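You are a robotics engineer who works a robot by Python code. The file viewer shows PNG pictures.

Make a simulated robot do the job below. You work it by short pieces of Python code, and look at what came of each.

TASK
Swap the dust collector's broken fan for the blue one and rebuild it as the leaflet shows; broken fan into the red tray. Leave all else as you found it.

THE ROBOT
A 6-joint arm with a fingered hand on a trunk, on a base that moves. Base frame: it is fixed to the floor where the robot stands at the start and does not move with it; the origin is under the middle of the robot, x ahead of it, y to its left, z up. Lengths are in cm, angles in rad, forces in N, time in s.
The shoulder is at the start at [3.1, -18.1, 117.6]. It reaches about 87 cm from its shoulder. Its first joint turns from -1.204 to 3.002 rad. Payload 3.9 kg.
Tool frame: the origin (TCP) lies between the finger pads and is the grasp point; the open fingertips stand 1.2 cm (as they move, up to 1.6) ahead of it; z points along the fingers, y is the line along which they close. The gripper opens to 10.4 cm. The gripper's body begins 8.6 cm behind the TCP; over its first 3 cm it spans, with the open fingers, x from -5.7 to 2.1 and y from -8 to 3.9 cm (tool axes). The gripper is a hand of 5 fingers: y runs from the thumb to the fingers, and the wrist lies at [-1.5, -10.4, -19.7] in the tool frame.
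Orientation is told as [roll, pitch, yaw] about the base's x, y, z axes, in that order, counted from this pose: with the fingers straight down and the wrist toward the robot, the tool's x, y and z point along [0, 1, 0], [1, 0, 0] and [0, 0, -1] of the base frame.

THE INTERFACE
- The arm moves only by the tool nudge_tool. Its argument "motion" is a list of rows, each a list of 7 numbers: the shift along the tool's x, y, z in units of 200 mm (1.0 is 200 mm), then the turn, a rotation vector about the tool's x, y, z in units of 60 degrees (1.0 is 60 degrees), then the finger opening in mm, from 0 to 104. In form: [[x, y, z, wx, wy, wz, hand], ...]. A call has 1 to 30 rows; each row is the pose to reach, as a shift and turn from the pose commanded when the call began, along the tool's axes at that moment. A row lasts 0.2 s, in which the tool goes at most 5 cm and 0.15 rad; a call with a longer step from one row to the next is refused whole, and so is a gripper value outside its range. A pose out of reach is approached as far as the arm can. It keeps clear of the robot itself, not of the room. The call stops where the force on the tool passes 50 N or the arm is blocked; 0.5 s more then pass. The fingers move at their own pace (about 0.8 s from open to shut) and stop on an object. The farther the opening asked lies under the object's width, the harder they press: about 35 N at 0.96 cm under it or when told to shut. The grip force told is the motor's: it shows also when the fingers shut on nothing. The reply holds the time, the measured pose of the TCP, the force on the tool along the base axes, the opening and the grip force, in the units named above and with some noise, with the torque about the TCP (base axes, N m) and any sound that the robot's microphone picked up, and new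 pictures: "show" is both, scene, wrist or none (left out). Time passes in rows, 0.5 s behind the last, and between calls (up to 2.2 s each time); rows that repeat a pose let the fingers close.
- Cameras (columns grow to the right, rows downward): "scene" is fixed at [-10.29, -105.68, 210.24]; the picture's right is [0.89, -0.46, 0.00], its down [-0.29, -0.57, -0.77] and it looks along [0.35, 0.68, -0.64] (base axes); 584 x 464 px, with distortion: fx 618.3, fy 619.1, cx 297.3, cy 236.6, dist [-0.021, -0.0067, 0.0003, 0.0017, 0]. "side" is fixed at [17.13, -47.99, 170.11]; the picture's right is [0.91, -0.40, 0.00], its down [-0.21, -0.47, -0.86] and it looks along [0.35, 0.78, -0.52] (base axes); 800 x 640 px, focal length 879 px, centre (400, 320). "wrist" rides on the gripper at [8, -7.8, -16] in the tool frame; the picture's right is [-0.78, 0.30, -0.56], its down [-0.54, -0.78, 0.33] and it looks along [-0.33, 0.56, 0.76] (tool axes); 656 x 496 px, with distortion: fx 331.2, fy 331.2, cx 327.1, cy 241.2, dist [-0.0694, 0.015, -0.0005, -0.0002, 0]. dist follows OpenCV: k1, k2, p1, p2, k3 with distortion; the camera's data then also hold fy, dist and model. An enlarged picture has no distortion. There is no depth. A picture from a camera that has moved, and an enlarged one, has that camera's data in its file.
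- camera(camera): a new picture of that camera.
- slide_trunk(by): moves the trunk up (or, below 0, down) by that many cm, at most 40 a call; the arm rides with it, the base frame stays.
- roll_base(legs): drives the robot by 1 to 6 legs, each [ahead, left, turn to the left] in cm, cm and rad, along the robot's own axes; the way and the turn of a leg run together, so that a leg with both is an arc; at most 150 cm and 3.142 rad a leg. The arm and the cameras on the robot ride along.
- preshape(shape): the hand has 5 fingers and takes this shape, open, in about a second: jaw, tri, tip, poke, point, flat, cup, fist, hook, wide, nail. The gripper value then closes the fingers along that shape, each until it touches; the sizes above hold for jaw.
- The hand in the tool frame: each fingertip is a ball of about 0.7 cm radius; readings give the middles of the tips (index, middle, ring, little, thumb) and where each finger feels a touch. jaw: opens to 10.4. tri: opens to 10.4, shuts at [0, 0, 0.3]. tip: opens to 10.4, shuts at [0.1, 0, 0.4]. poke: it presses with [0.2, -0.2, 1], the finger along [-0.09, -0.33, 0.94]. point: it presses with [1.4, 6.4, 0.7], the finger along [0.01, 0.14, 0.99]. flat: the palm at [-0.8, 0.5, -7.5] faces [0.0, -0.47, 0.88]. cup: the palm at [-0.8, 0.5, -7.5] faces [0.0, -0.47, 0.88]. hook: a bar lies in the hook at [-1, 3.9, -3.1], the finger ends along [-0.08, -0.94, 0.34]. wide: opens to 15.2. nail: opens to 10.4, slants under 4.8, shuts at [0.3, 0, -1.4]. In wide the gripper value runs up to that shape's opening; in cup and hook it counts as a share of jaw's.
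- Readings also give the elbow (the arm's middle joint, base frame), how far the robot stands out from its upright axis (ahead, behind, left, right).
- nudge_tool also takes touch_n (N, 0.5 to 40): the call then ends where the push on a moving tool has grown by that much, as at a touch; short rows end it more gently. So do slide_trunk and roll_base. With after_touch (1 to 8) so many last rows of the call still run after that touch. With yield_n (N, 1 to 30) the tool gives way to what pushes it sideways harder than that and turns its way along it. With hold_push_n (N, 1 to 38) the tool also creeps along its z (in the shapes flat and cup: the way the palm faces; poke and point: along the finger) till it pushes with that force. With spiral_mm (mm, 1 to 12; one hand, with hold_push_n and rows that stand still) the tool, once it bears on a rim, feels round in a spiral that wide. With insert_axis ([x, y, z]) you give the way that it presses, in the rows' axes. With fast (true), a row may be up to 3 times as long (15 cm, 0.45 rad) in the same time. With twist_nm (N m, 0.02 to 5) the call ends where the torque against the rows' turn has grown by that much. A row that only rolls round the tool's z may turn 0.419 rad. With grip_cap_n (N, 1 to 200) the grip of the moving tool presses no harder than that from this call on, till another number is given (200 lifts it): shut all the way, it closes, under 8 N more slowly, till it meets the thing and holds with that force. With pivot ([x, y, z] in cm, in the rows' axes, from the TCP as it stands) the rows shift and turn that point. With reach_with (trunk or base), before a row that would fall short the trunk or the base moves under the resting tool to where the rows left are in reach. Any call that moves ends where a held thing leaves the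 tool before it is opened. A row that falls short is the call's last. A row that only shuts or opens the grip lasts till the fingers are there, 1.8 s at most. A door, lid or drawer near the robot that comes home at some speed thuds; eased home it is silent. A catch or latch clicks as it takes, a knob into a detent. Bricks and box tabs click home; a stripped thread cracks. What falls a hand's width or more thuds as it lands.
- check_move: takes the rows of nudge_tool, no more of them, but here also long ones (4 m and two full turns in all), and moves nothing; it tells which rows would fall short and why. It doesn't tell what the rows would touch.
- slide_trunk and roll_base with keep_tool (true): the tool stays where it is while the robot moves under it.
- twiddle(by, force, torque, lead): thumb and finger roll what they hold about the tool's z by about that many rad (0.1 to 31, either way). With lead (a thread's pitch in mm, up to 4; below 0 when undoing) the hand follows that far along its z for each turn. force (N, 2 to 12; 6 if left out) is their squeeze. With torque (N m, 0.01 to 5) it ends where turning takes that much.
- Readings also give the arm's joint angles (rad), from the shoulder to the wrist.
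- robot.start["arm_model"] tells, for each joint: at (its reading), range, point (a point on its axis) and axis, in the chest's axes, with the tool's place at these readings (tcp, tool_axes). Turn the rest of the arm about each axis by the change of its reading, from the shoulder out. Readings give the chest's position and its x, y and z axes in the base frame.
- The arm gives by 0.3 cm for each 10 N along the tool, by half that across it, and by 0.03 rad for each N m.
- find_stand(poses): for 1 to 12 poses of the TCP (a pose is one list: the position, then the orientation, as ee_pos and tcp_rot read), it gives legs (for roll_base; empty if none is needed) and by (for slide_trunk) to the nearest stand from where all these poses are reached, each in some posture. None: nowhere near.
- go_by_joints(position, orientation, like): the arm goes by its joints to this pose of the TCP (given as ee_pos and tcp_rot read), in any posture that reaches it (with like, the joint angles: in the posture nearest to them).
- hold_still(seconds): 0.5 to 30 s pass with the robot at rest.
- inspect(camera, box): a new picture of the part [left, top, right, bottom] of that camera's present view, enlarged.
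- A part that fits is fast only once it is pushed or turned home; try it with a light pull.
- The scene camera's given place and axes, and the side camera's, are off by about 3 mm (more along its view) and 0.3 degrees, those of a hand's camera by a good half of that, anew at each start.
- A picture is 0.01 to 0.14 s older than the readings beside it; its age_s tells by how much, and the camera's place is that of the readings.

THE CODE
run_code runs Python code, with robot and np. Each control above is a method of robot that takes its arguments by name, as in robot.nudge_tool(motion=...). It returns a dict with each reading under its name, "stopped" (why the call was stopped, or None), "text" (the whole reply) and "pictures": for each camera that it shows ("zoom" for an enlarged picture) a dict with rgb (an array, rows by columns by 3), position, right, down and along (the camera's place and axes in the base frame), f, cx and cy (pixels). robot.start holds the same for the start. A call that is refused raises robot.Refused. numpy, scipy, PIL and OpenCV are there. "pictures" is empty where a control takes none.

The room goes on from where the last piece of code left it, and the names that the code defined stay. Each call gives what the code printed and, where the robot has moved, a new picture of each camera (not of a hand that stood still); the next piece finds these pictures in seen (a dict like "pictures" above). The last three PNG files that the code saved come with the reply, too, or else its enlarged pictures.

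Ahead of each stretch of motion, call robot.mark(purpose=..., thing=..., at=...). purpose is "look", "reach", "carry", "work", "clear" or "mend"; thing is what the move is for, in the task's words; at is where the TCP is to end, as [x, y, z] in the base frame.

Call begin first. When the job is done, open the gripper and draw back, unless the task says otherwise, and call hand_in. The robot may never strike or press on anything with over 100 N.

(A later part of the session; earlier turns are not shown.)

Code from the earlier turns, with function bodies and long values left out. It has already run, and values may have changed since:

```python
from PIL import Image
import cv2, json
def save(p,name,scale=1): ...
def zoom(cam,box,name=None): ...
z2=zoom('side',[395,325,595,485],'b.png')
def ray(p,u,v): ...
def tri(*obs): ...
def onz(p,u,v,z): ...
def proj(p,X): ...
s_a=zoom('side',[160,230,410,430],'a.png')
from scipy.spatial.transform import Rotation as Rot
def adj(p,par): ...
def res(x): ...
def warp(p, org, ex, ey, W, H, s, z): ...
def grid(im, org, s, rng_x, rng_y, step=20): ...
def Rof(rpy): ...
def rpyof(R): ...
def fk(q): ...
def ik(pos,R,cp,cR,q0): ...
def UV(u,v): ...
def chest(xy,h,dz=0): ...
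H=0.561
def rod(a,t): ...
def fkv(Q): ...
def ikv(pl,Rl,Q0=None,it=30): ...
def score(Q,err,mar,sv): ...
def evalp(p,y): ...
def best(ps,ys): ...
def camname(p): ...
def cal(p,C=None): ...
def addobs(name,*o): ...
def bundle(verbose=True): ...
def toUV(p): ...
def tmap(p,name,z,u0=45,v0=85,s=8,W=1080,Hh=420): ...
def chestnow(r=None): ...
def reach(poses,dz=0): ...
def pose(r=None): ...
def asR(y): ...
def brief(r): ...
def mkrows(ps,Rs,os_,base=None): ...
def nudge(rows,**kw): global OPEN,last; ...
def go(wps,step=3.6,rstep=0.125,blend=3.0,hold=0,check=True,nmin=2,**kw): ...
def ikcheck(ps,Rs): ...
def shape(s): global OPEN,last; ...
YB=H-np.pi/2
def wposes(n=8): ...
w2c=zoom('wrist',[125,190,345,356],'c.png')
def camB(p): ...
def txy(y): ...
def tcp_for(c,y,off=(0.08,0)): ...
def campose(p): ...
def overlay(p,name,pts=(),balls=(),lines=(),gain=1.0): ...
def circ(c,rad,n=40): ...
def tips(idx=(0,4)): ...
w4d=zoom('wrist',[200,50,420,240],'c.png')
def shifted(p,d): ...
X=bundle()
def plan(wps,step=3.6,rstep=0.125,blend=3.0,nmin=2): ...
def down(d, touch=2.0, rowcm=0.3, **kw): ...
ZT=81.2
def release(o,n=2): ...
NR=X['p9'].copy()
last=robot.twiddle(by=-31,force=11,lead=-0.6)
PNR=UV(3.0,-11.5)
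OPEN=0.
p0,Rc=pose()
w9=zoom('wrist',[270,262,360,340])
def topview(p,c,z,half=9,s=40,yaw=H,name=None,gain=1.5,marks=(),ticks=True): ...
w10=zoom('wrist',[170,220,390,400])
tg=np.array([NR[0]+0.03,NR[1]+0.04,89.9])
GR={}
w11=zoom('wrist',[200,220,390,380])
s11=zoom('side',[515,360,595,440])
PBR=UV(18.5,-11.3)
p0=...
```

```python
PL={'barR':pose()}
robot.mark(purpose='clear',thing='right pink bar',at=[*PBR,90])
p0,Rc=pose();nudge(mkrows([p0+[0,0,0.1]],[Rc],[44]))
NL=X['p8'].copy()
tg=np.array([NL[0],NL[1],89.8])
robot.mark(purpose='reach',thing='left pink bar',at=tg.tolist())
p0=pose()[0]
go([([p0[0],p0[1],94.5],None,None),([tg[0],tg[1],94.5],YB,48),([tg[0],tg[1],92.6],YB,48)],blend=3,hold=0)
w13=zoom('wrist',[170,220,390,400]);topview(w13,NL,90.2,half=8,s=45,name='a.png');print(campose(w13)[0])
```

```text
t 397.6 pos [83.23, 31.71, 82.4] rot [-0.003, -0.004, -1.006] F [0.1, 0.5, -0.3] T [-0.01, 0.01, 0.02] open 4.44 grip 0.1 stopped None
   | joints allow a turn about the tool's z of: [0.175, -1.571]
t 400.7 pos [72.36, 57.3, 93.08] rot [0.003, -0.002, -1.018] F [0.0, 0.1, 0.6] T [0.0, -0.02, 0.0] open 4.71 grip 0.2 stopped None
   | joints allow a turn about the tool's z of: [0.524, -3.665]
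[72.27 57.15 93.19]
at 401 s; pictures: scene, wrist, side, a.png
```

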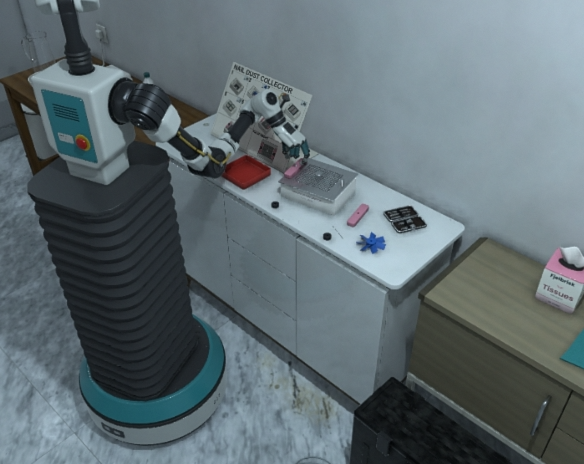

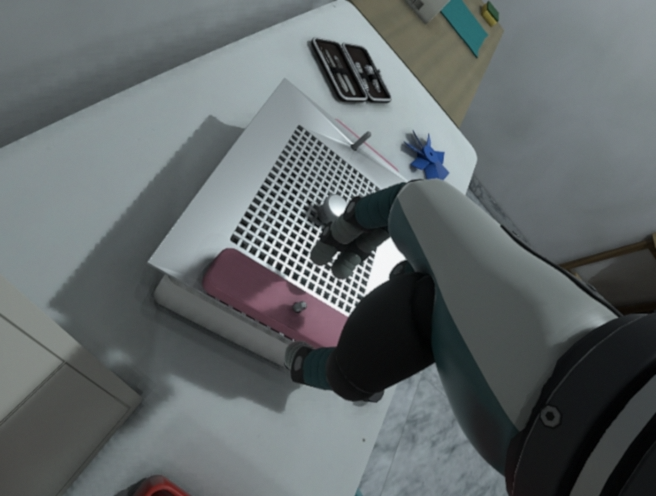

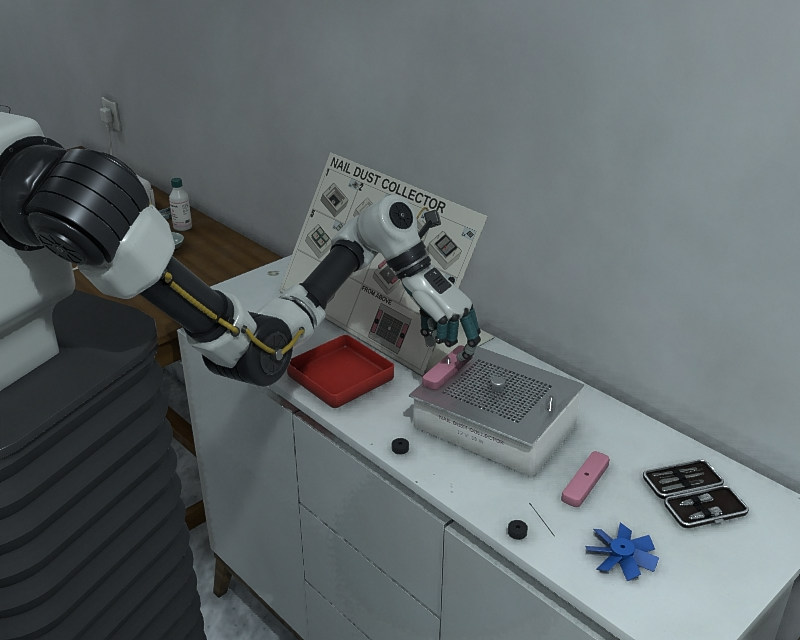

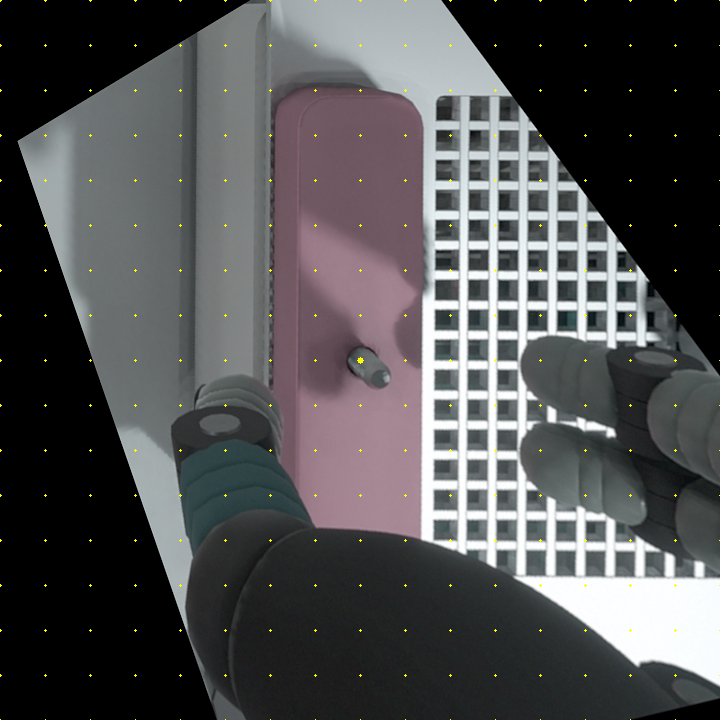

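```python
go([(tg,YB,44)],step=1.6,hold=1)
nudge([[0,0,0,0,0,0,15]]*2,grip_cap_n=10);print(last['fingertips'])
w14=zoom('wrist',[200,220,390,380],'a.png');GR['barL']=(pose(),campose(w14));print(GR['barL'][1][0])
PBL=UV(7.0,23.8)
robot.mark(purpose='carry',thing='left pink bar',at=[*PBL,82.5])
down(-3.4,touch=6,rowcm=0.5)
print(reach([[*PBL,z_,y_] for z_ in(93.5,88,83) for y_ in(-1.24,-1.15,-1.01)])[0])
tmap(seen['wrist'],'b.png',ZT,u0=30,v0=45,s=16,W=800,Hh=560)
```

```text
t 402.5 pos [72.73, 56.81, 89.61] rot [0.004, -0.002, -1.008] F [0.2, -0.1, 1.9] T [-0.07, -0.03, -0.04] open 4.43 grip 0.0 stopped None
   | touch: [[1.37, 3.03, 1.18], [-1.3, 2.69, 1.18], -, -, -]
   | joints allow a turn about the tool's z of: [1.047, -3.316]
t 403.8 pos [72.74, 56.82, 89.59] rot [0.0, 0.005, -1.009] F [1.1, 0.7, 1.8] T [-0.04, -0.05, 0.03] open 2.72 grip 9.9 stopped None
   | mean force: [0.14, 0.05, 1.86]
   | touch: [[0.97, 1.66, 0.59], [-0.89, 1.41, 0.26], -, -, [0.0, -1.54, 0.16]]
   | joints allow a turn about the tool's z of: [1.047, -3.316]
[[0.83, 1.85, 0.37], [-0.85, 1.89, 0.31], [-2.47, -0.68, -5.99], [-3.44, -0.8, -6.73], [0.06, -2.0, 0.33]]
[72.41 56.82 89.56]
t 405.7 pos [72.71, 56.76, 92.95] rot [-0.001, 0.005, -1.011] F [0.0, 0.2, -0.4] T [-0.01, 0.02, -0.04] open 2.65 grip 9.6 stopped None
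   | touch: [[0.86, 1.38, 0.39], [-0.78, 1.38, 0.27], -, -, [-0.02, -1.46, 0.35]]
   | joints allow a turn about the tool's z of: [0.524, -3.491]
[-0.1   0.02  0.09  0.09  0.14  0.21  0.2   0.25  0.3 ]
at 406 s; pictures: scene, wrist, side, a.png, b.png
```

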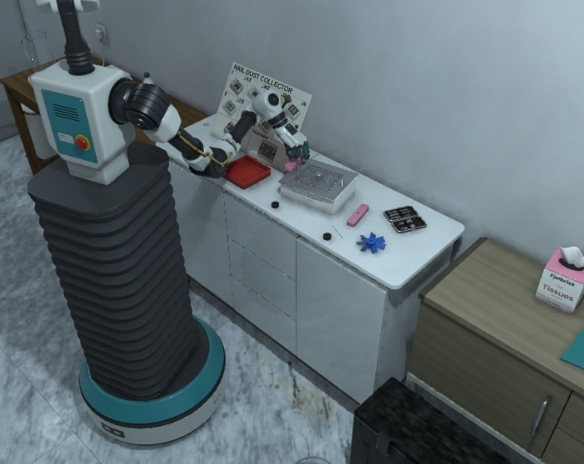

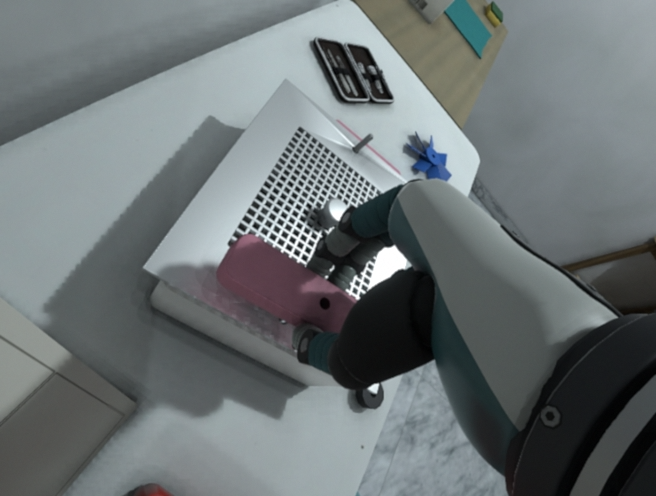

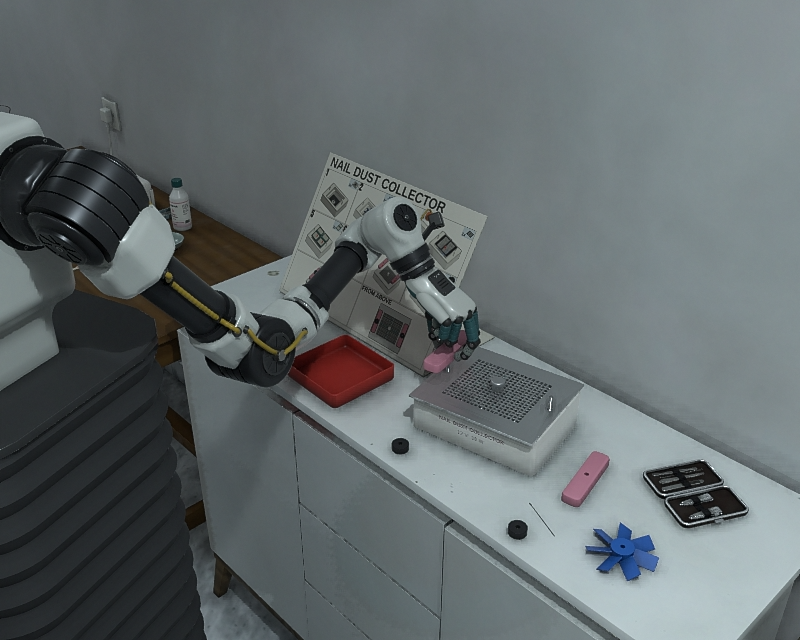

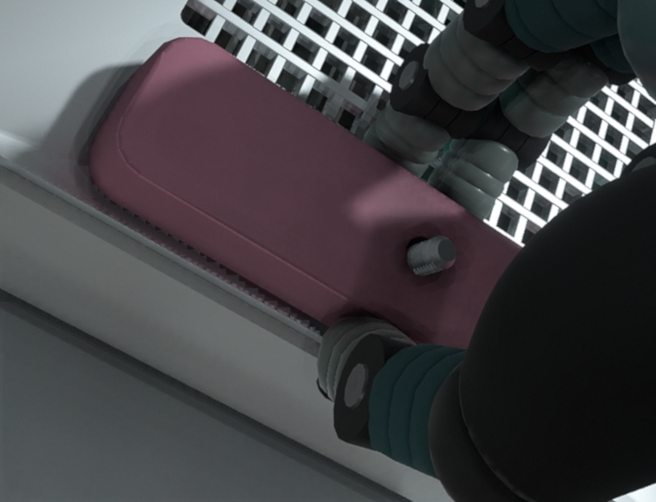

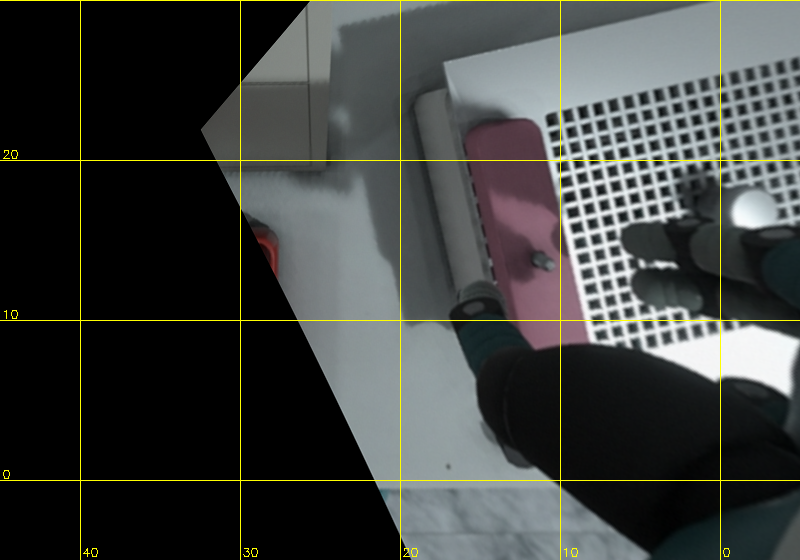

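```python
TR=[]
for a,b in(((407,420),(310,57)),((555,528),(120,165)),((749,428),(378,447)),((595,337),(512,283))):
    c,e=tri((cal(s_a),*a),(cal(w4d),*b));TR.append(c);print(c,toUV(c),e)
TRAY=np.mean(TR,0);print(TRAY,toUV(TRAY))
print([toUV(X[k]) for k in('p10','p11','p12','p13','p7')])
```

```text
[50.96 76.27 84.29] [ 2.44 41.2 ] [0.09, 0.09]
[54.94 64.03 84.21] [ 2.25 28.33] [0.09, 0.09]
[67.69 67.89 84.38] [15.56 27.85] [0.07, 0.07]
[63.61 80.8  84.02] [15.88 41.39] [0.12, 0.12]
[59.3  72.25 84.23] [ 9.03 34.69]
[array([ 7.27, 15.45]), array([12.03, -5.54]), array([29.99, -1.43]), array([25.19, 19.55]), array([ 10.14, -23.48])]
at 406 s; pictures: none, as the robot has not moved
```

```python
PBL=UV(6.8,22.6)
robot.mark(purpose='carry',thing='left pink bar',at=[*PBL,82.4])
p0=pose()[0]
go([(p0+[0,0,0.7],None,None),([*UV(10.5,23.3),92.8],-1.03,None),([*PBL,88],-1.12,None),([*PBL,83.7],None,None)],step=3.0,blend=2.0)
print(last['elbow'])
down(2.0,touch=2.5,rowcm=0.25)
PL['barL']=pose()
s12=zoom('side',[330,350,450,446],'b.png');w15=zoom('wrist',[200,220,390,380],'a.png')
```

```text
t 407.9 pos [60.97, 60.2, 83.68] rot [0.001, -0.002, -1.114] F [0.0, 0.1, -0.2] T [-0.02, 0.0, 0.02] open 2.53 grip 9.6 stopped None
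   | touch: [[0.93, 1.52, 0.4], [-0.97, 1.38, 0.37], -, -, [0.01, -1.46, 0.33]]
   | joints allow a turn about the tool's z of: [0.524, -0.698]
[28.7, 53.23, 101.06]
t 410.0 pos [61.21, 60.12, 82.13] rot [0.001, -0.002, -1.114] F [-0.3, 0.3, -0.6] T [0.03, 0.01, -0.01] open 2.53 grip 9.7 stopped stopped in row 8: the force on the tool changed by as much as was asked; the commanded pose now lies on the row's line, as far along as the tool got
   | touch: [[0.86, 1.48, 0.47], [-0.93, 1.42, 0.39], -, -, [-0.01, -1.47, 0.35]]
   | joints allow a turn about the tool's z of: [0.524, -0.524]
   | stopped in row 8: the force on the tool changed by as much as was asked; the commanded pose now lies on the row's line, as far along as the tool got
at 410 s; pictures: scene, wrist, side, b.png, a.png
```

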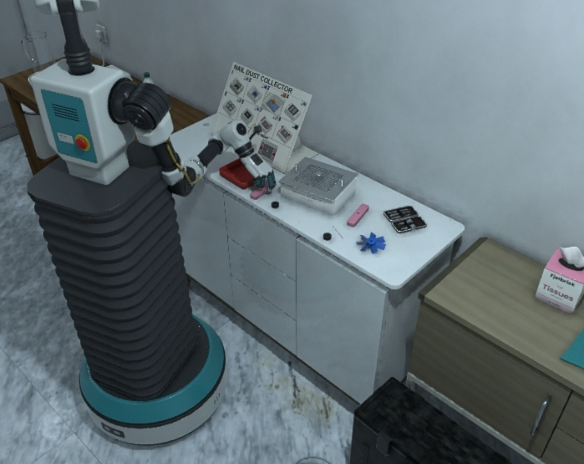

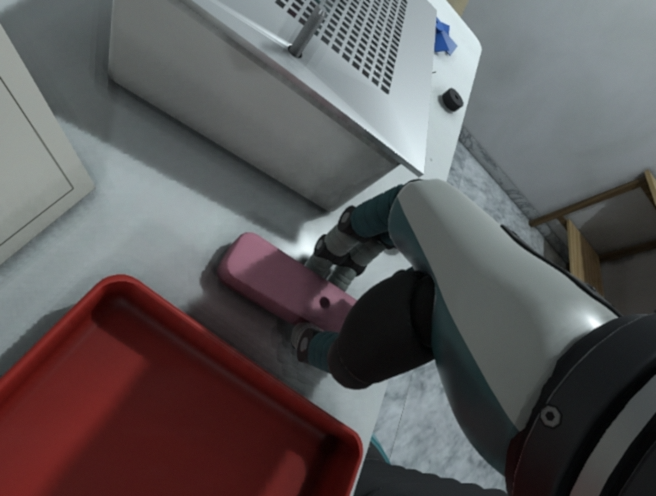

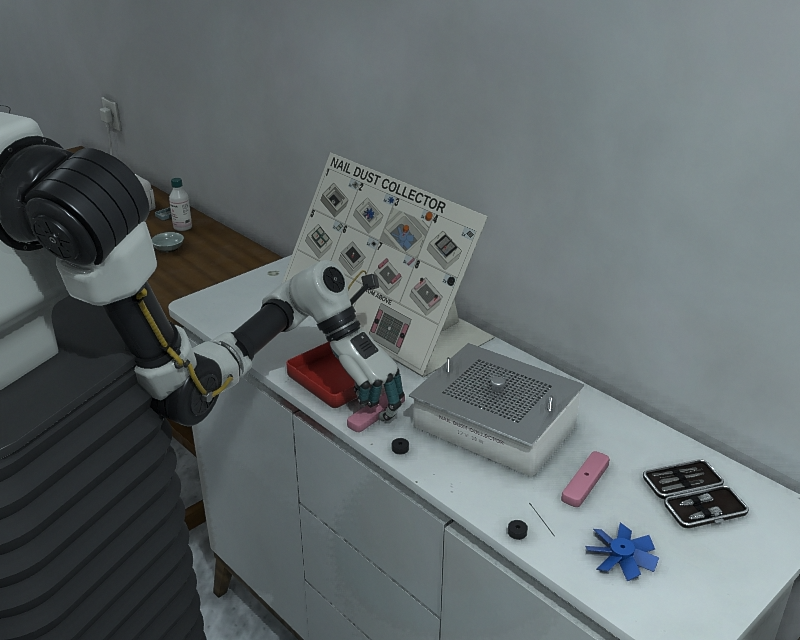

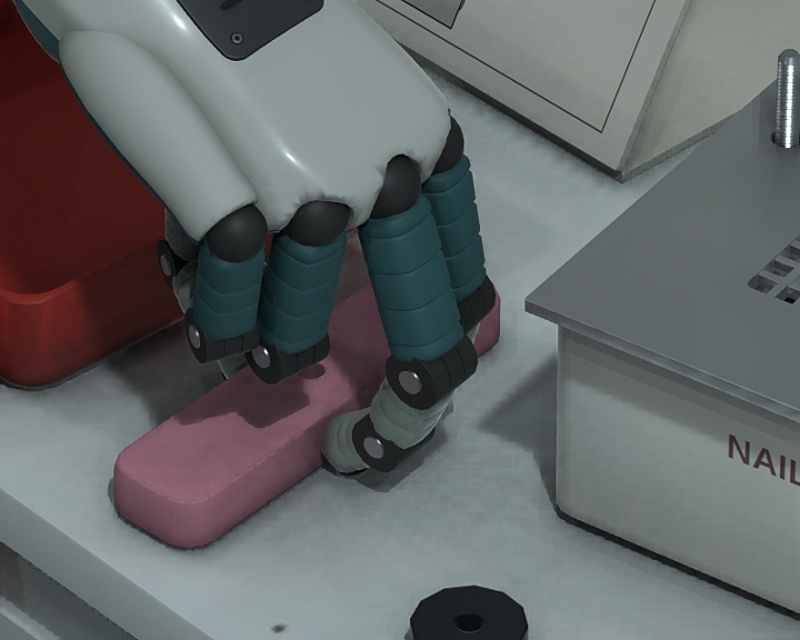

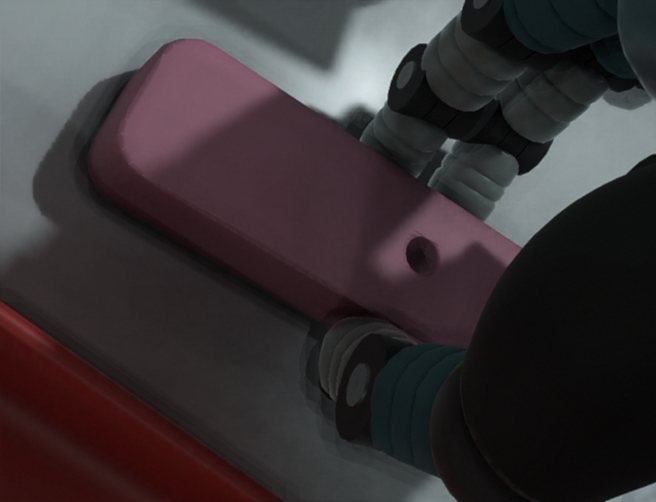

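```python
EST={'p':np.array(last['ee_pos'],float),'R':Rof(last['tcp_rot']),'vp':np.full(3,0.12**2),'vr':0.003**2}
def pose(r=None):
    if r is not None: return np.array(r['ee_pos'],float),Rof(r['tcp_rot'])
    return EST['p'].copy(),EST['R'].copy()
def fuse(r):
    k=EST['vp']/(EST['vp']+0.13**2);EST['p']=EST['p']+k*(np.array(r['ee_pos'])-EST['p']);EST['vp']=(1-k)*EST['vp']
    k=EST['vr']/(EST['vr']+0.004**2);d=Rot.from_matrix(Rof(r['tcp_rot'])@EST['R'].T).as_rotvec()
    EST['R']=Rot.from_rotvec(k*d).as_matrix()@EST['R'];EST['vr']*=1-k
def reset_est(r):
    EST.update(p=np.array(r['ee_pos'],float),R=Rof(r['tcp_rot']),vp=np.full(3,0.13**2),vr=0.004**2)
def nudge(rows,**kw):
    global last,OPEN
    last=robot.nudge_tool(motion=rows,**kw);OPEN=rows[-1][6]
    e=np.array(rows[-1]);d=EST['R']@e[:3]*20;w=e[3:6]*np.pi/3
    special=any(k in kw for k in('yield_n','hold_push_n','spiral_mm','pivot'))
    Ld=np.linalg.norm(d);Lw=np.linalg.norm(w)
    if special or (last['stopped'] and (np.linalg.norm(d[:2])>0.3 or Lw>0.02)): reset_est(last)
    elif Ld>1e-6 or Lw>1e-6:
        EST['p']=EST['p']+d;EST['R']=EST['R']@Rot.from_rotvec(w).as_matrix()
        EST['vp']=EST['vp']+(0.02+0.005*Ld+0.04*Lw)**2;EST['vr']+=(0.0005+0.0001*Ld+0.002*Lw)**2
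        if last['stopped']: EST['vp'][2]=4.0
        fuse(last)
    brief(last);print('   est',EST['p'],rpyof(EST['R']).round(3).tolist());return last
_plan=plan
def plan(wps,*a,**k):
    keep=last['tcp_rot'];last['tcp_rot']=list(rpyof(EST['R']))
    try: return _plan(wps,*a,**k)
    finally: last['tcp_rot']=keep
GC=np.mean([X[k] for k in('p10','p11','p12','p13')],0);print(GC,(NL+NR)/2)
print('knob',*tri((cal(z2),412,222),(cal(w2c),584,94)))
robot.mark(purpose='clear',thing='left pink bar',at=[*PBL,88])
p0,Rc=pose();nudge(mkrows([p0+[0,0,0.1]],[Rc],[41]))
robot.mark(purpose='reach',thing='grille knob',at=[GC[0],GC[1],90.3])
p0=pose()[0]
go([([p0[0],p0[1],89],None,None),([*UV(10,20),94],-0.7,None),([GC[0],GC[1],95],H,46)],blend=3,hold=1)
w16=zoom('wrist',[235,270,335,350],'a.png');topview(seen['wrist'] if False else robot.camera(camera='wrist')['pictures']['wrist'],GC,88.45,half=13,s=30,name='b.png')
s16=zoom('side',[475,360,525,400],'c.png')
```

```text
[77.35 49.16 88.45] [77.34 49.15 91.48]
knob [77.37 49.14 90.21] [0.04, 0.04]
t 410.7 pos [61.01, 60.1, 82.26] rot [0.001, -0.002, -1.114] F [0.0, 0.2, 0.0] T [-0.01, -0.02, 0.01] open 3.05 grip 0.0 stopped None
   | joints allow a turn about the tool's z of: [0.524, -0.524]
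   est [61.12 60.11 82.24] [0.001, -0.002, -1.114]
t 414.7 pos [77.27, 49.3, 95.01] rot [-0.001, 0.0, 0.56] F [0.0, 0.6, -0.1] T [-0.02, 0.01, -0.02] open 4.47 grip 0.0 stopped None
   | joints allow a turn about the tool's z of: [2.618, -1.396]
   est [77.29 49.26 95.01] [-0.001, 0.0, 0.56]
at 415 s; pictures: scene, wrist, side, a.png, b.png, c.png
```

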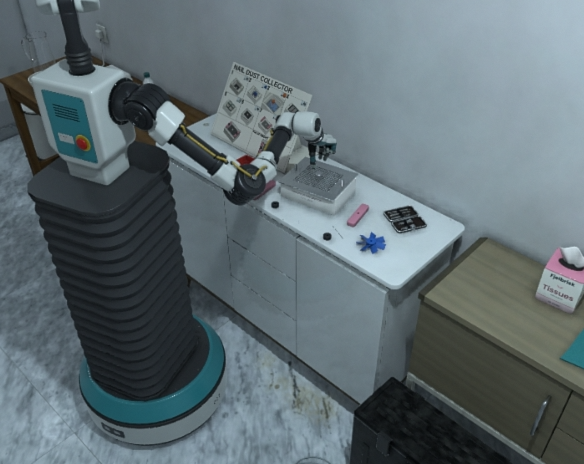

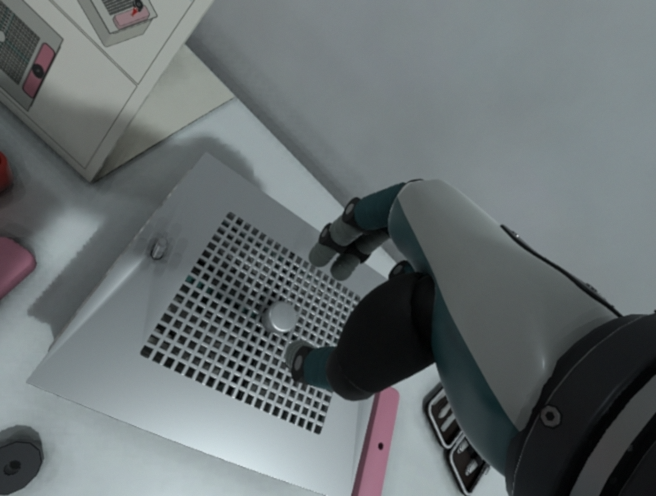

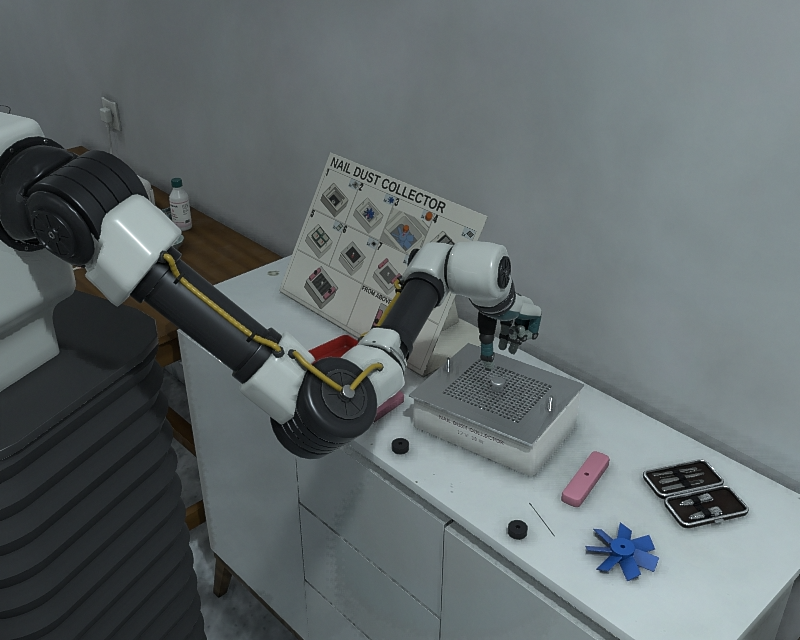

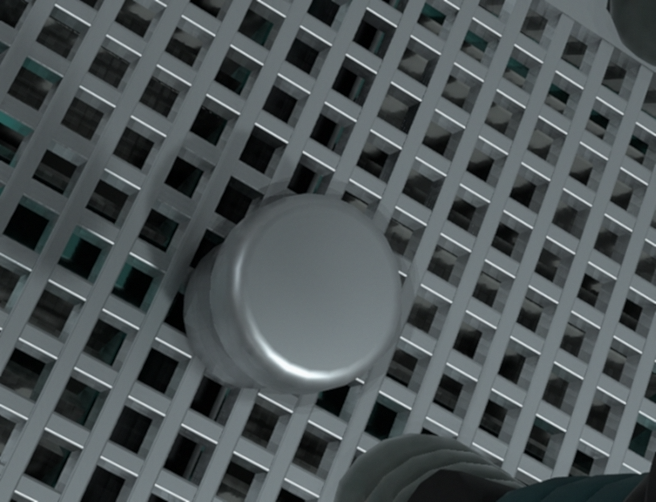

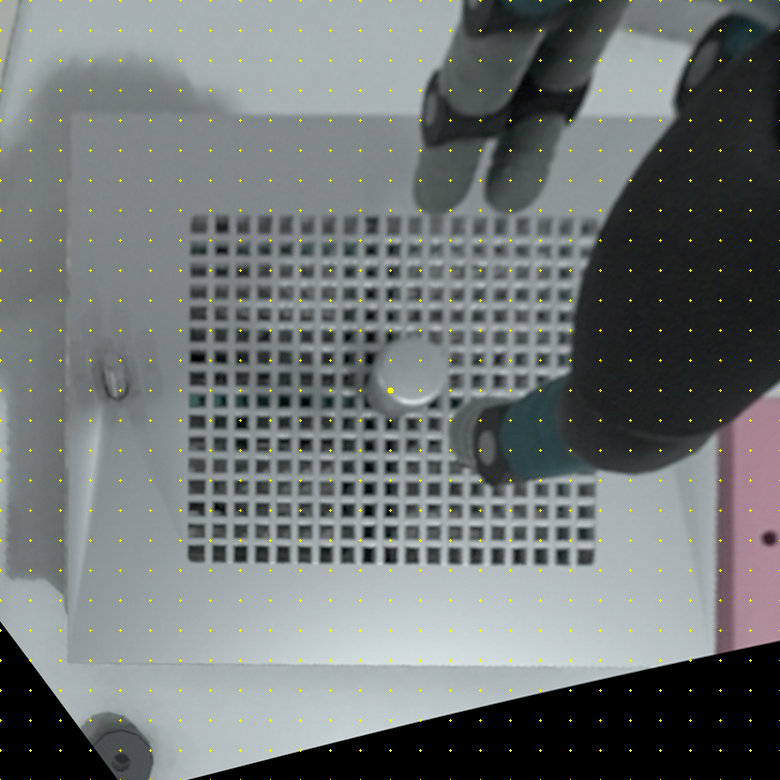

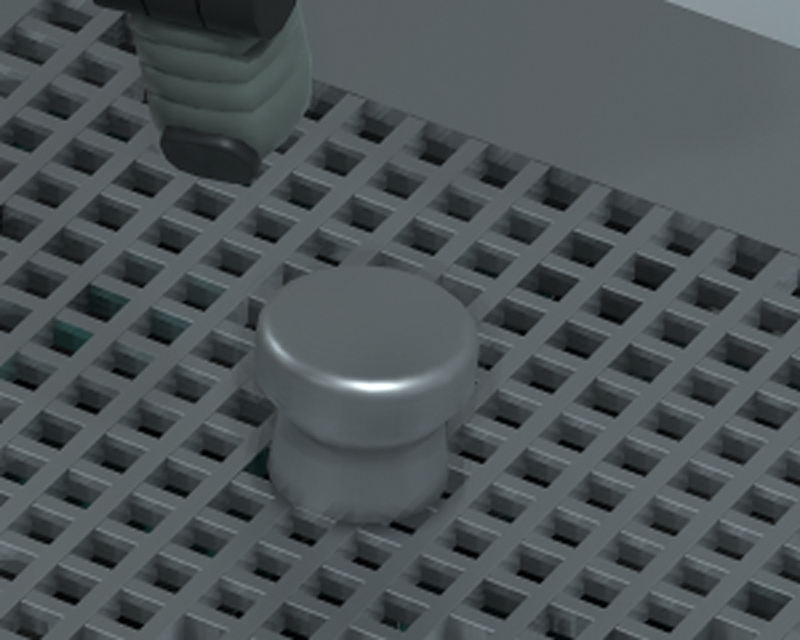

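```python
tg=np.array([77.36,49.15,89.85])
go([(tg,H,38)],step=1.8,hold=1)
nudge([[0,0,0,0,0,0,5]]*2,grip_cap_n=14);print(last['fingertips'])
w17=robot.camera(camera='wrist')['pictures']['wrist'];GR['grille']=(pose(),campose(w17));print(GR['grille'][1][0])
w17a=zoom('wrist',[110,170,230,290],'a.png');w17b=zoom('wrist',[260,240,380,340],'b.png')
PG=UV(7.3,53)
path=[(pose()[0]+[0,0,4.3],None,None),([*UV(8.0,12),94.2],0.8,None),([*UV(7.3,40),91],1.6,None),([*PG,87.5],H+1.34,None),([*PG,84.2],None,None)]
ps,Rs,_=plan(path,3.0,0.1,3);print(len(ps),ikcheck(ps,Rs))
```

```text
t 416.1 pos [77.35, 48.79, 89.91] rot [-0.003, 0.001, 0.557] F [0.2, -0.5, 0.2] T [0.02, 0.01, 0.0] open 3.91 grip 0.0 stopped None
   | joints allow a turn about the tool's z of: [2.443, -1.222]
   est [77.36 48.98 89.88] [-0.001, 0.0, 0.559]
t 418.2 pos [77.38, 48.78, 89.86] rot [-0.001, 0.002, 0.557] F [0.3, -0.3, -0.3] T [0.01, 0.05, -0.03] open 1.56 grip 9.8 stopped None
   | mean force: [0.19, -0.01, -0.24]
   | touch: [[0.66, 1.15, 0.23], [-0.6, 0.83, 0.11], -, -, [0.1, -0.99, 0.18]]
   | joints allow a turn about the tool's z of: [2.443, -1.222]
   est [77.36 48.98 89.88] [-0.001, 0.0, 0.559]
[[0.88, 1.38, 0.39], [-0.95, 1.15, 0.27], [-2.47, -0.66, -6.36], [-3.76, -0.58, -7.0], [0.01, -1.48, 0.18]]
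[77.32 48.78 89.82]
22 [0.5  0.46 0.4  0.34 0.27 0.24 0.31 0.37 0.42 0.46 0.49 0.5  0.45 0.41 0.38 0.35 0.29 0.24 0.19 0.16 0.16 0.16]
at 418 s; pictures: scene, wrist, side, a.png, b.png
```

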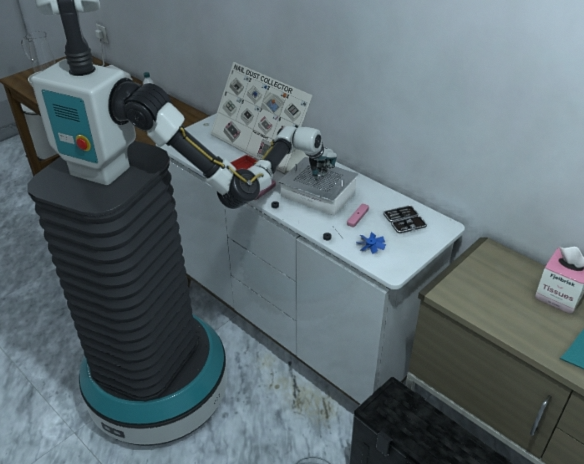

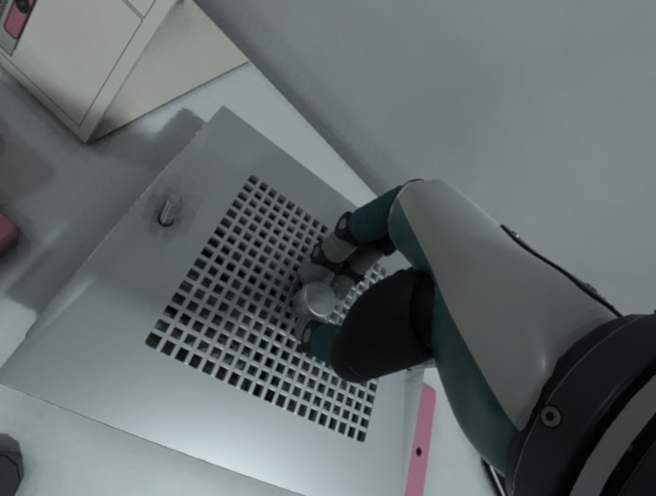

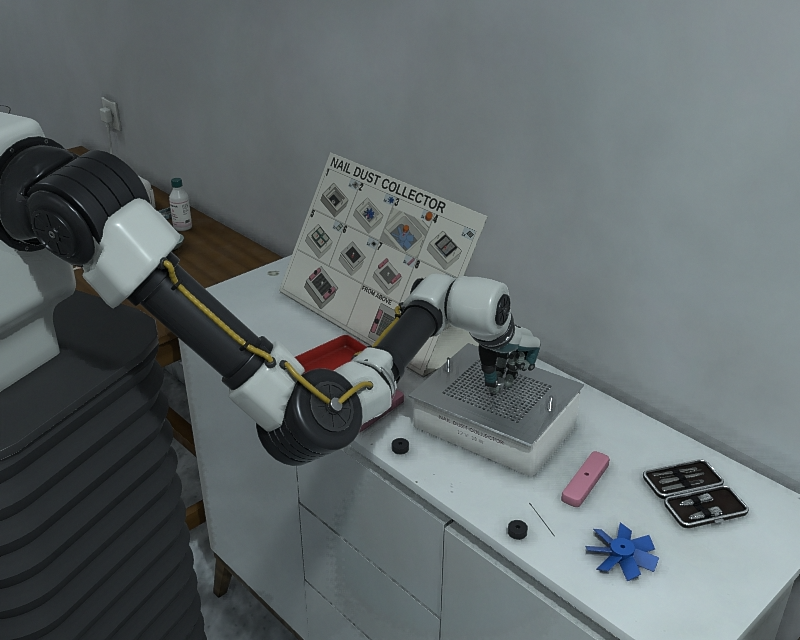

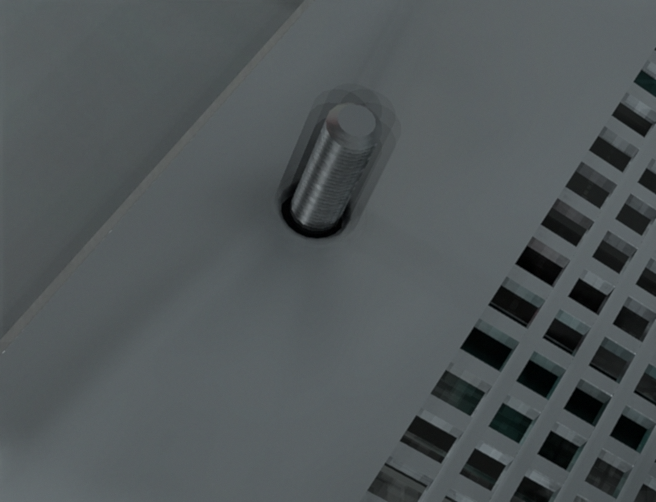

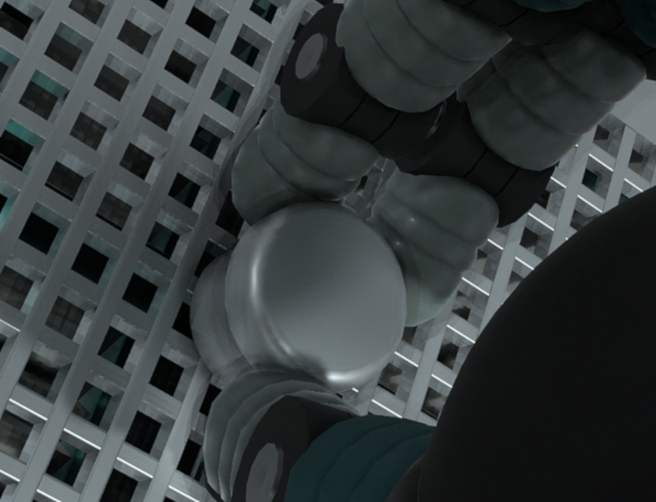

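```python
robot.mark(purpose='carry',thing='grille',at=[*PG,82.8])
down(-3.8,touch=9,rowcm=0.4);print(last['fingertips'])
s18=zoom('side',[395,310,595,470],'a.png');w18=zoom('wrist',[110,170,230,290],'b.png')
```

```text
t 421.4 pos [77.4, 48.93, 93.65] rot [-0.003, 0.001, 0.557] F [0.2, 0.2, -2.7] T [-0.02, -0.01, 0.01] open 1.41 grip 13.7 stopped None
   | touch: [[0.7, 1.04, 0.15], [-0.6, 0.78, 0.07], -, -, [-0.02, -0.95, 0.18]]
   | joints allow a turn about the tool's z of: [2.443, -1.396]
   est [77.37 48.96 93.67] [-0.002, 0.001, 0.558]
[[0.75, 1.33, 0.36], [-0.95, 1.08, 0.27], [-2.47, -0.38, -6.55], [-3.76, -0.58, -7.0], [-0.07, -1.52, 0.25]]
at 421 s; pictures: scene, wrist, side, a.png, b.png
```

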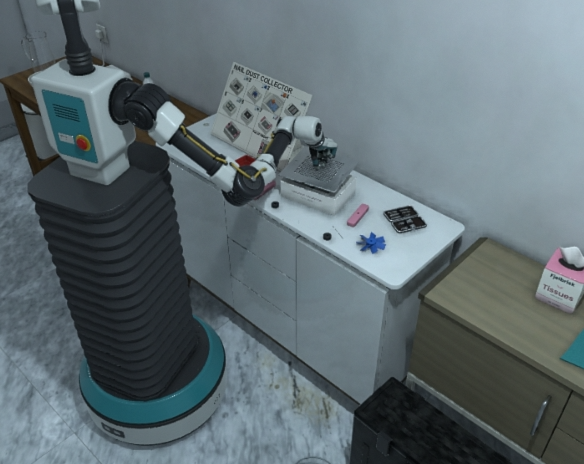

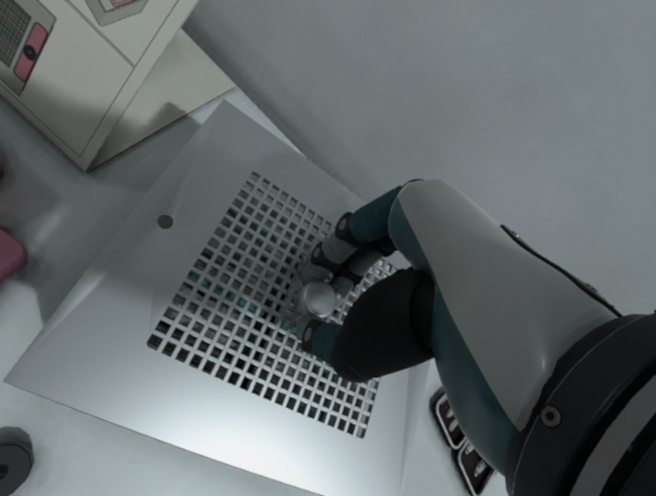

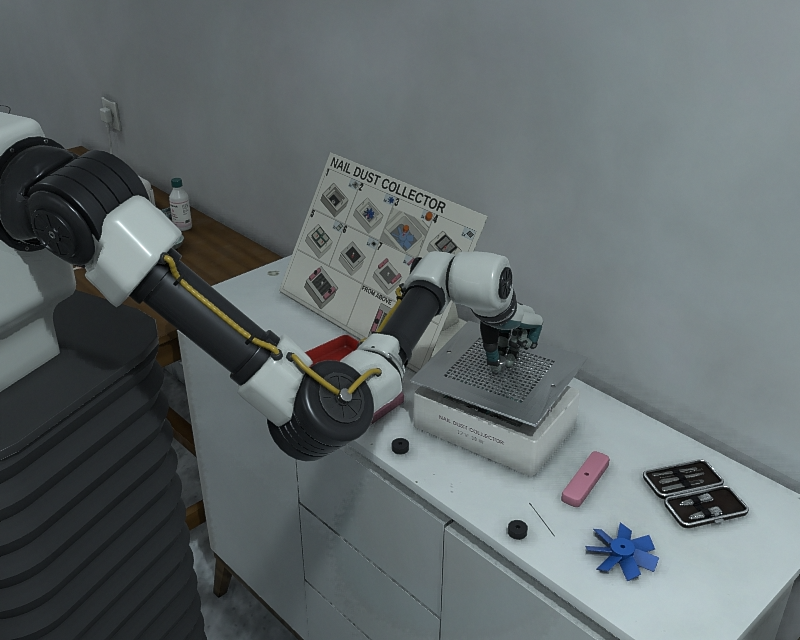

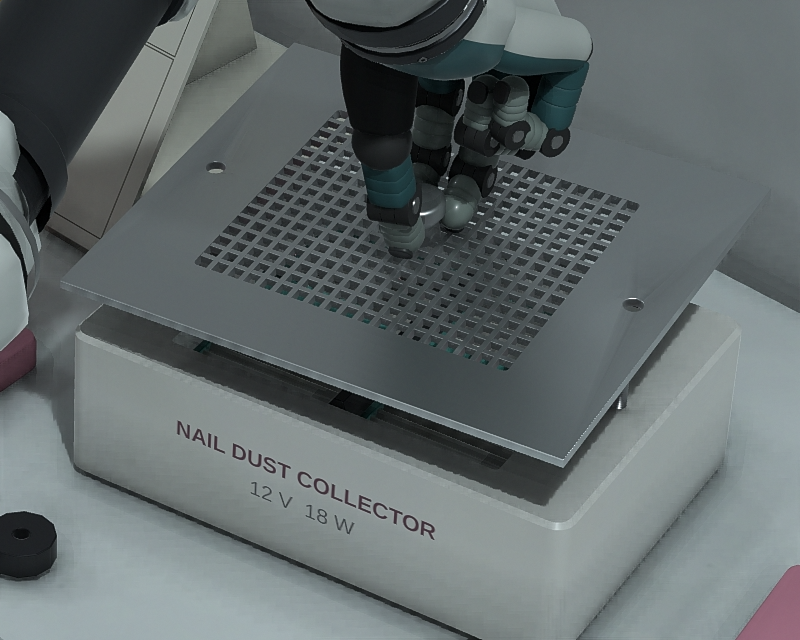

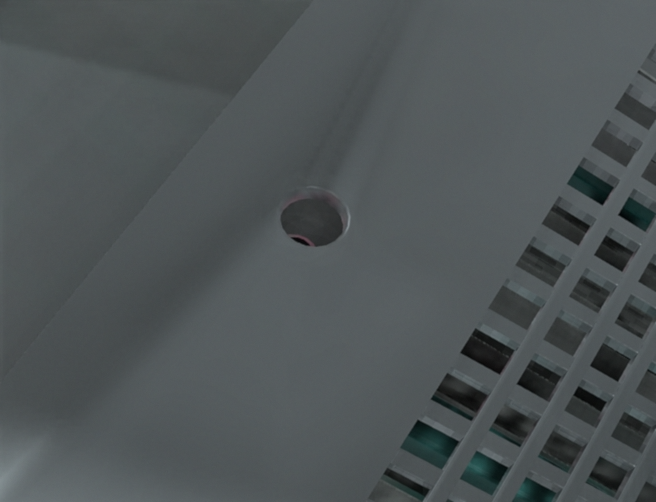

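```python
path=[(pose()[0]+[0,0,1.3],None,None),([*UV(7.8,12),94.8],0.8,None),([*UV(7.0,40),91.5],1.6,None),([*PG,88],H+1.34,None),([*PG,85.0],None,None)]
go(path,step=2.8,rstep=0.09,blend=3)
print(last['fingertips'],last['joint angles'])
s19=zoom('side',[170,240,410,432],'a.png');s19b=zoom('side',[395,325,595,485],'b.png')
```

```text
t 425.8 pos [52.85, 84.46, 89.56] rot [0.0, -0.009, 1.79] F [-0.1, -0.4, -2.8] T [-0.05, 0.02, 0.01] open 1.23 grip 14.3 stopped None
   | touch: [[0.72, 1.1, 0.07], [-0.54, 0.7, 0.45], -, -, [0.06, -0.86, 0.26]]
   | out of reach, approached as far as the arm can: row 19 (row 19: the arm would meet the robot's body; short by 1.7 cm and 0.035 rad)
   | joints allow a turn about the tool's z of: [0.0, -1.396]
   est [52.7  85.09 88.93] [-0.0, -0.007, 1.811]
[[0.87, 1.37, 0.49], [-0.91, 1.09, 0.46], [-2.47, -0.38, -6.55], [-3.76, -0.58, -7.0], [-0.02, -1.38, 0.25]] [0.431, -0.195, 0.0, 1.529, 0.384, -1.616, -0.979]
at 426 s; pictures: scene, wrist, side, a.png, b.png
```

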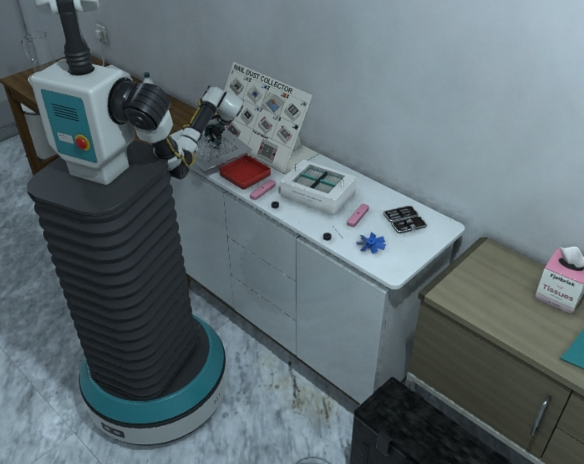

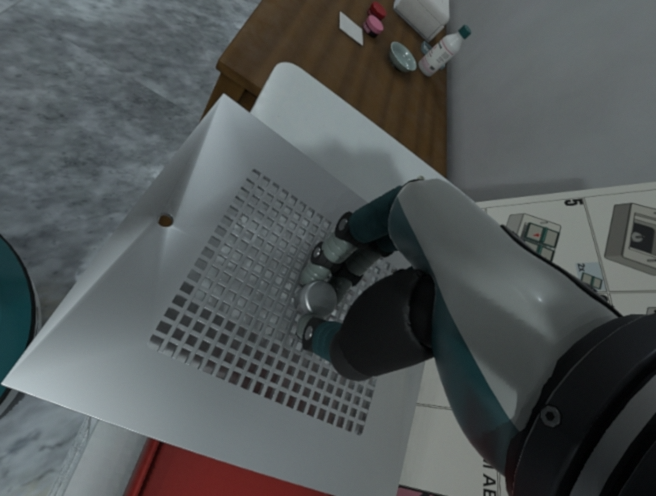

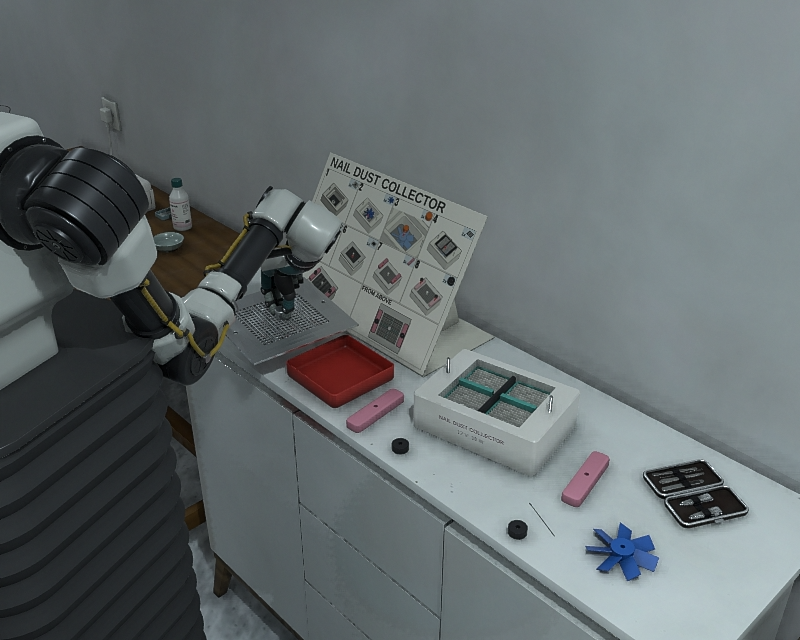

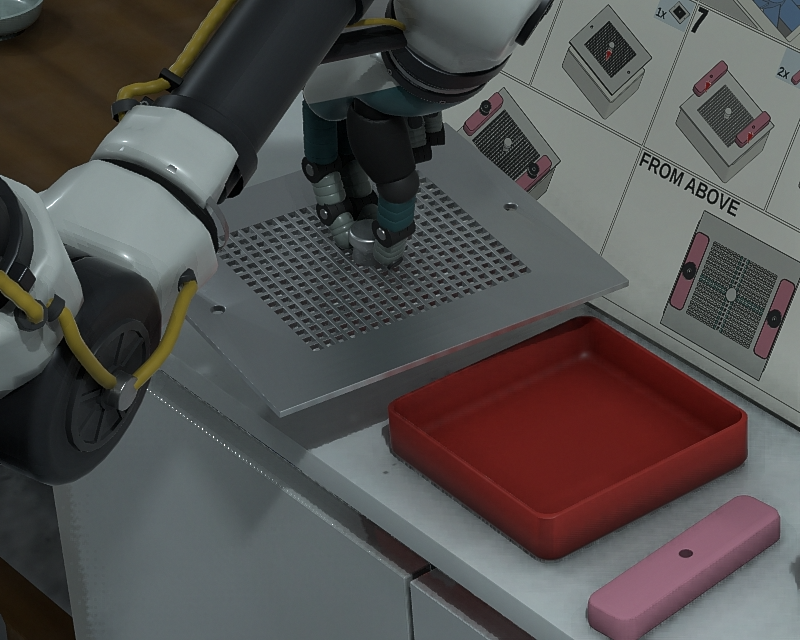

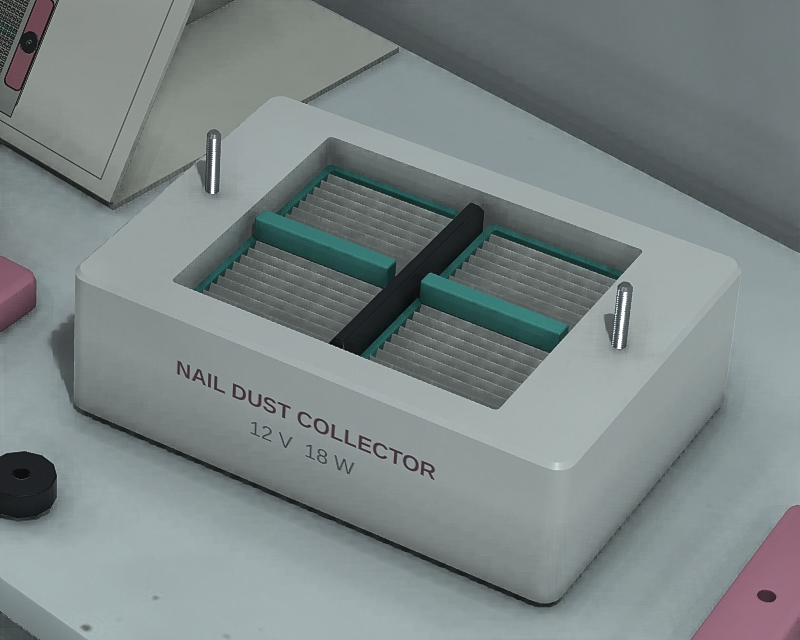

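```python
reset_est(last);print(last['elbow'],toUV(pose()[0]))
def chk(wps,**k):
    ps,Rs,os_=plan(wps,**k);r=robot.check_move(motion=mkrows(ps,Rs,os_));return r
for (u,v,y) in[(7.3,53,1.9),(8.2,52,1.9),(8.2,52,2.15),(7,52,2.4),(9,53,1.6),(8.2,51.5,1.9)]:
    r_=chk([([*UV(u,v),88],y,None),([*UV(u,v),82.6],None,None)]);print(u,v,y,r_['text'])
print(r_.keys())
```

```text
[29.97, 58.98, 103.9] [ 6.88 48.34]
7.3 53 1.9 would fall short: row 2, 3, 4, 5 (row 2: the arm would meet the robot's body; short by 2.7 cm and 0.052 rad; another posture of the arm reaches the last pose; with reach_with the robot looks for a place from which the rows are in reach)
fingertips at the last pose, as now bent (base frame): [[50.9, 90.0, 82.0], [52.7, 90.3, 82.0], [54.7, 89.4, 88.9], [55.9, 89.6, 89.4], [52.7, 87.7, 82.2]]
8.2 52 1.9 every row is in reach
fingertips at the last pose, as now bent (base frame): [[52.0, 89.3, 82.0], [53.8, 89.6, 82.0], [55.8, 88.8, 88.9], [57.0, 89.0, 89.4], [53.9, 87.0, 82.2]]
8.2 52 2.15 every row is in reach
fingertips at the last pose, as now bent (base frame): [[51.8, 89.0, 82.0], [53.5, 89.7, 82.0], [55.6, 89.4, 88.9], [56.8, 89.9, 89.4], [54.2, 87.2, 82.2]]
7 52 2.4 every row is in reach
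fingertips at the last pose, as now bent (base frame): [[50.6, 88.2, 82.0], [52.0, 89.3, 82.0], [54.2, 89.5, 88.9], [55.1, 90.3, 89.4], [53.3, 87.0, 82.2]]
9 53 1.6 would fall short: row 1, 2, 3, 4, 5 (row 1: the arm would meet the robot's body; short by 0.7 cm and 0.017 rad; another posture of the arm reaches the last pose; with reach_with the robot looks for a place from which the rows are in reach)
fingertips at the last pose, as now bent (base frame): [[52.8, 90.9, 82.0], [54.6, 90.6, 82.0], [56.3, 89.2, 88.9], [57.5, 89.1, 89.4], [53.9, 88.1, 82.2]]
8.2 51.5 1.9 every row is in reach
fingertips at the last pose, as now bent (base frame): [[52.2, 88.9, 82.0], [54.0, 89.2, 82.0], [56.0, 88.3, 88.9], [57.2, 88.5, 89.4], [54.1, 86.5, 82.2]]
dict_keys(['stopped', 'text', 'every row is in reach', 'fingertips at the last pose, as now bent (base frame)', 'pictures'])
at 426 s; pictures: scene, wrist, side
```

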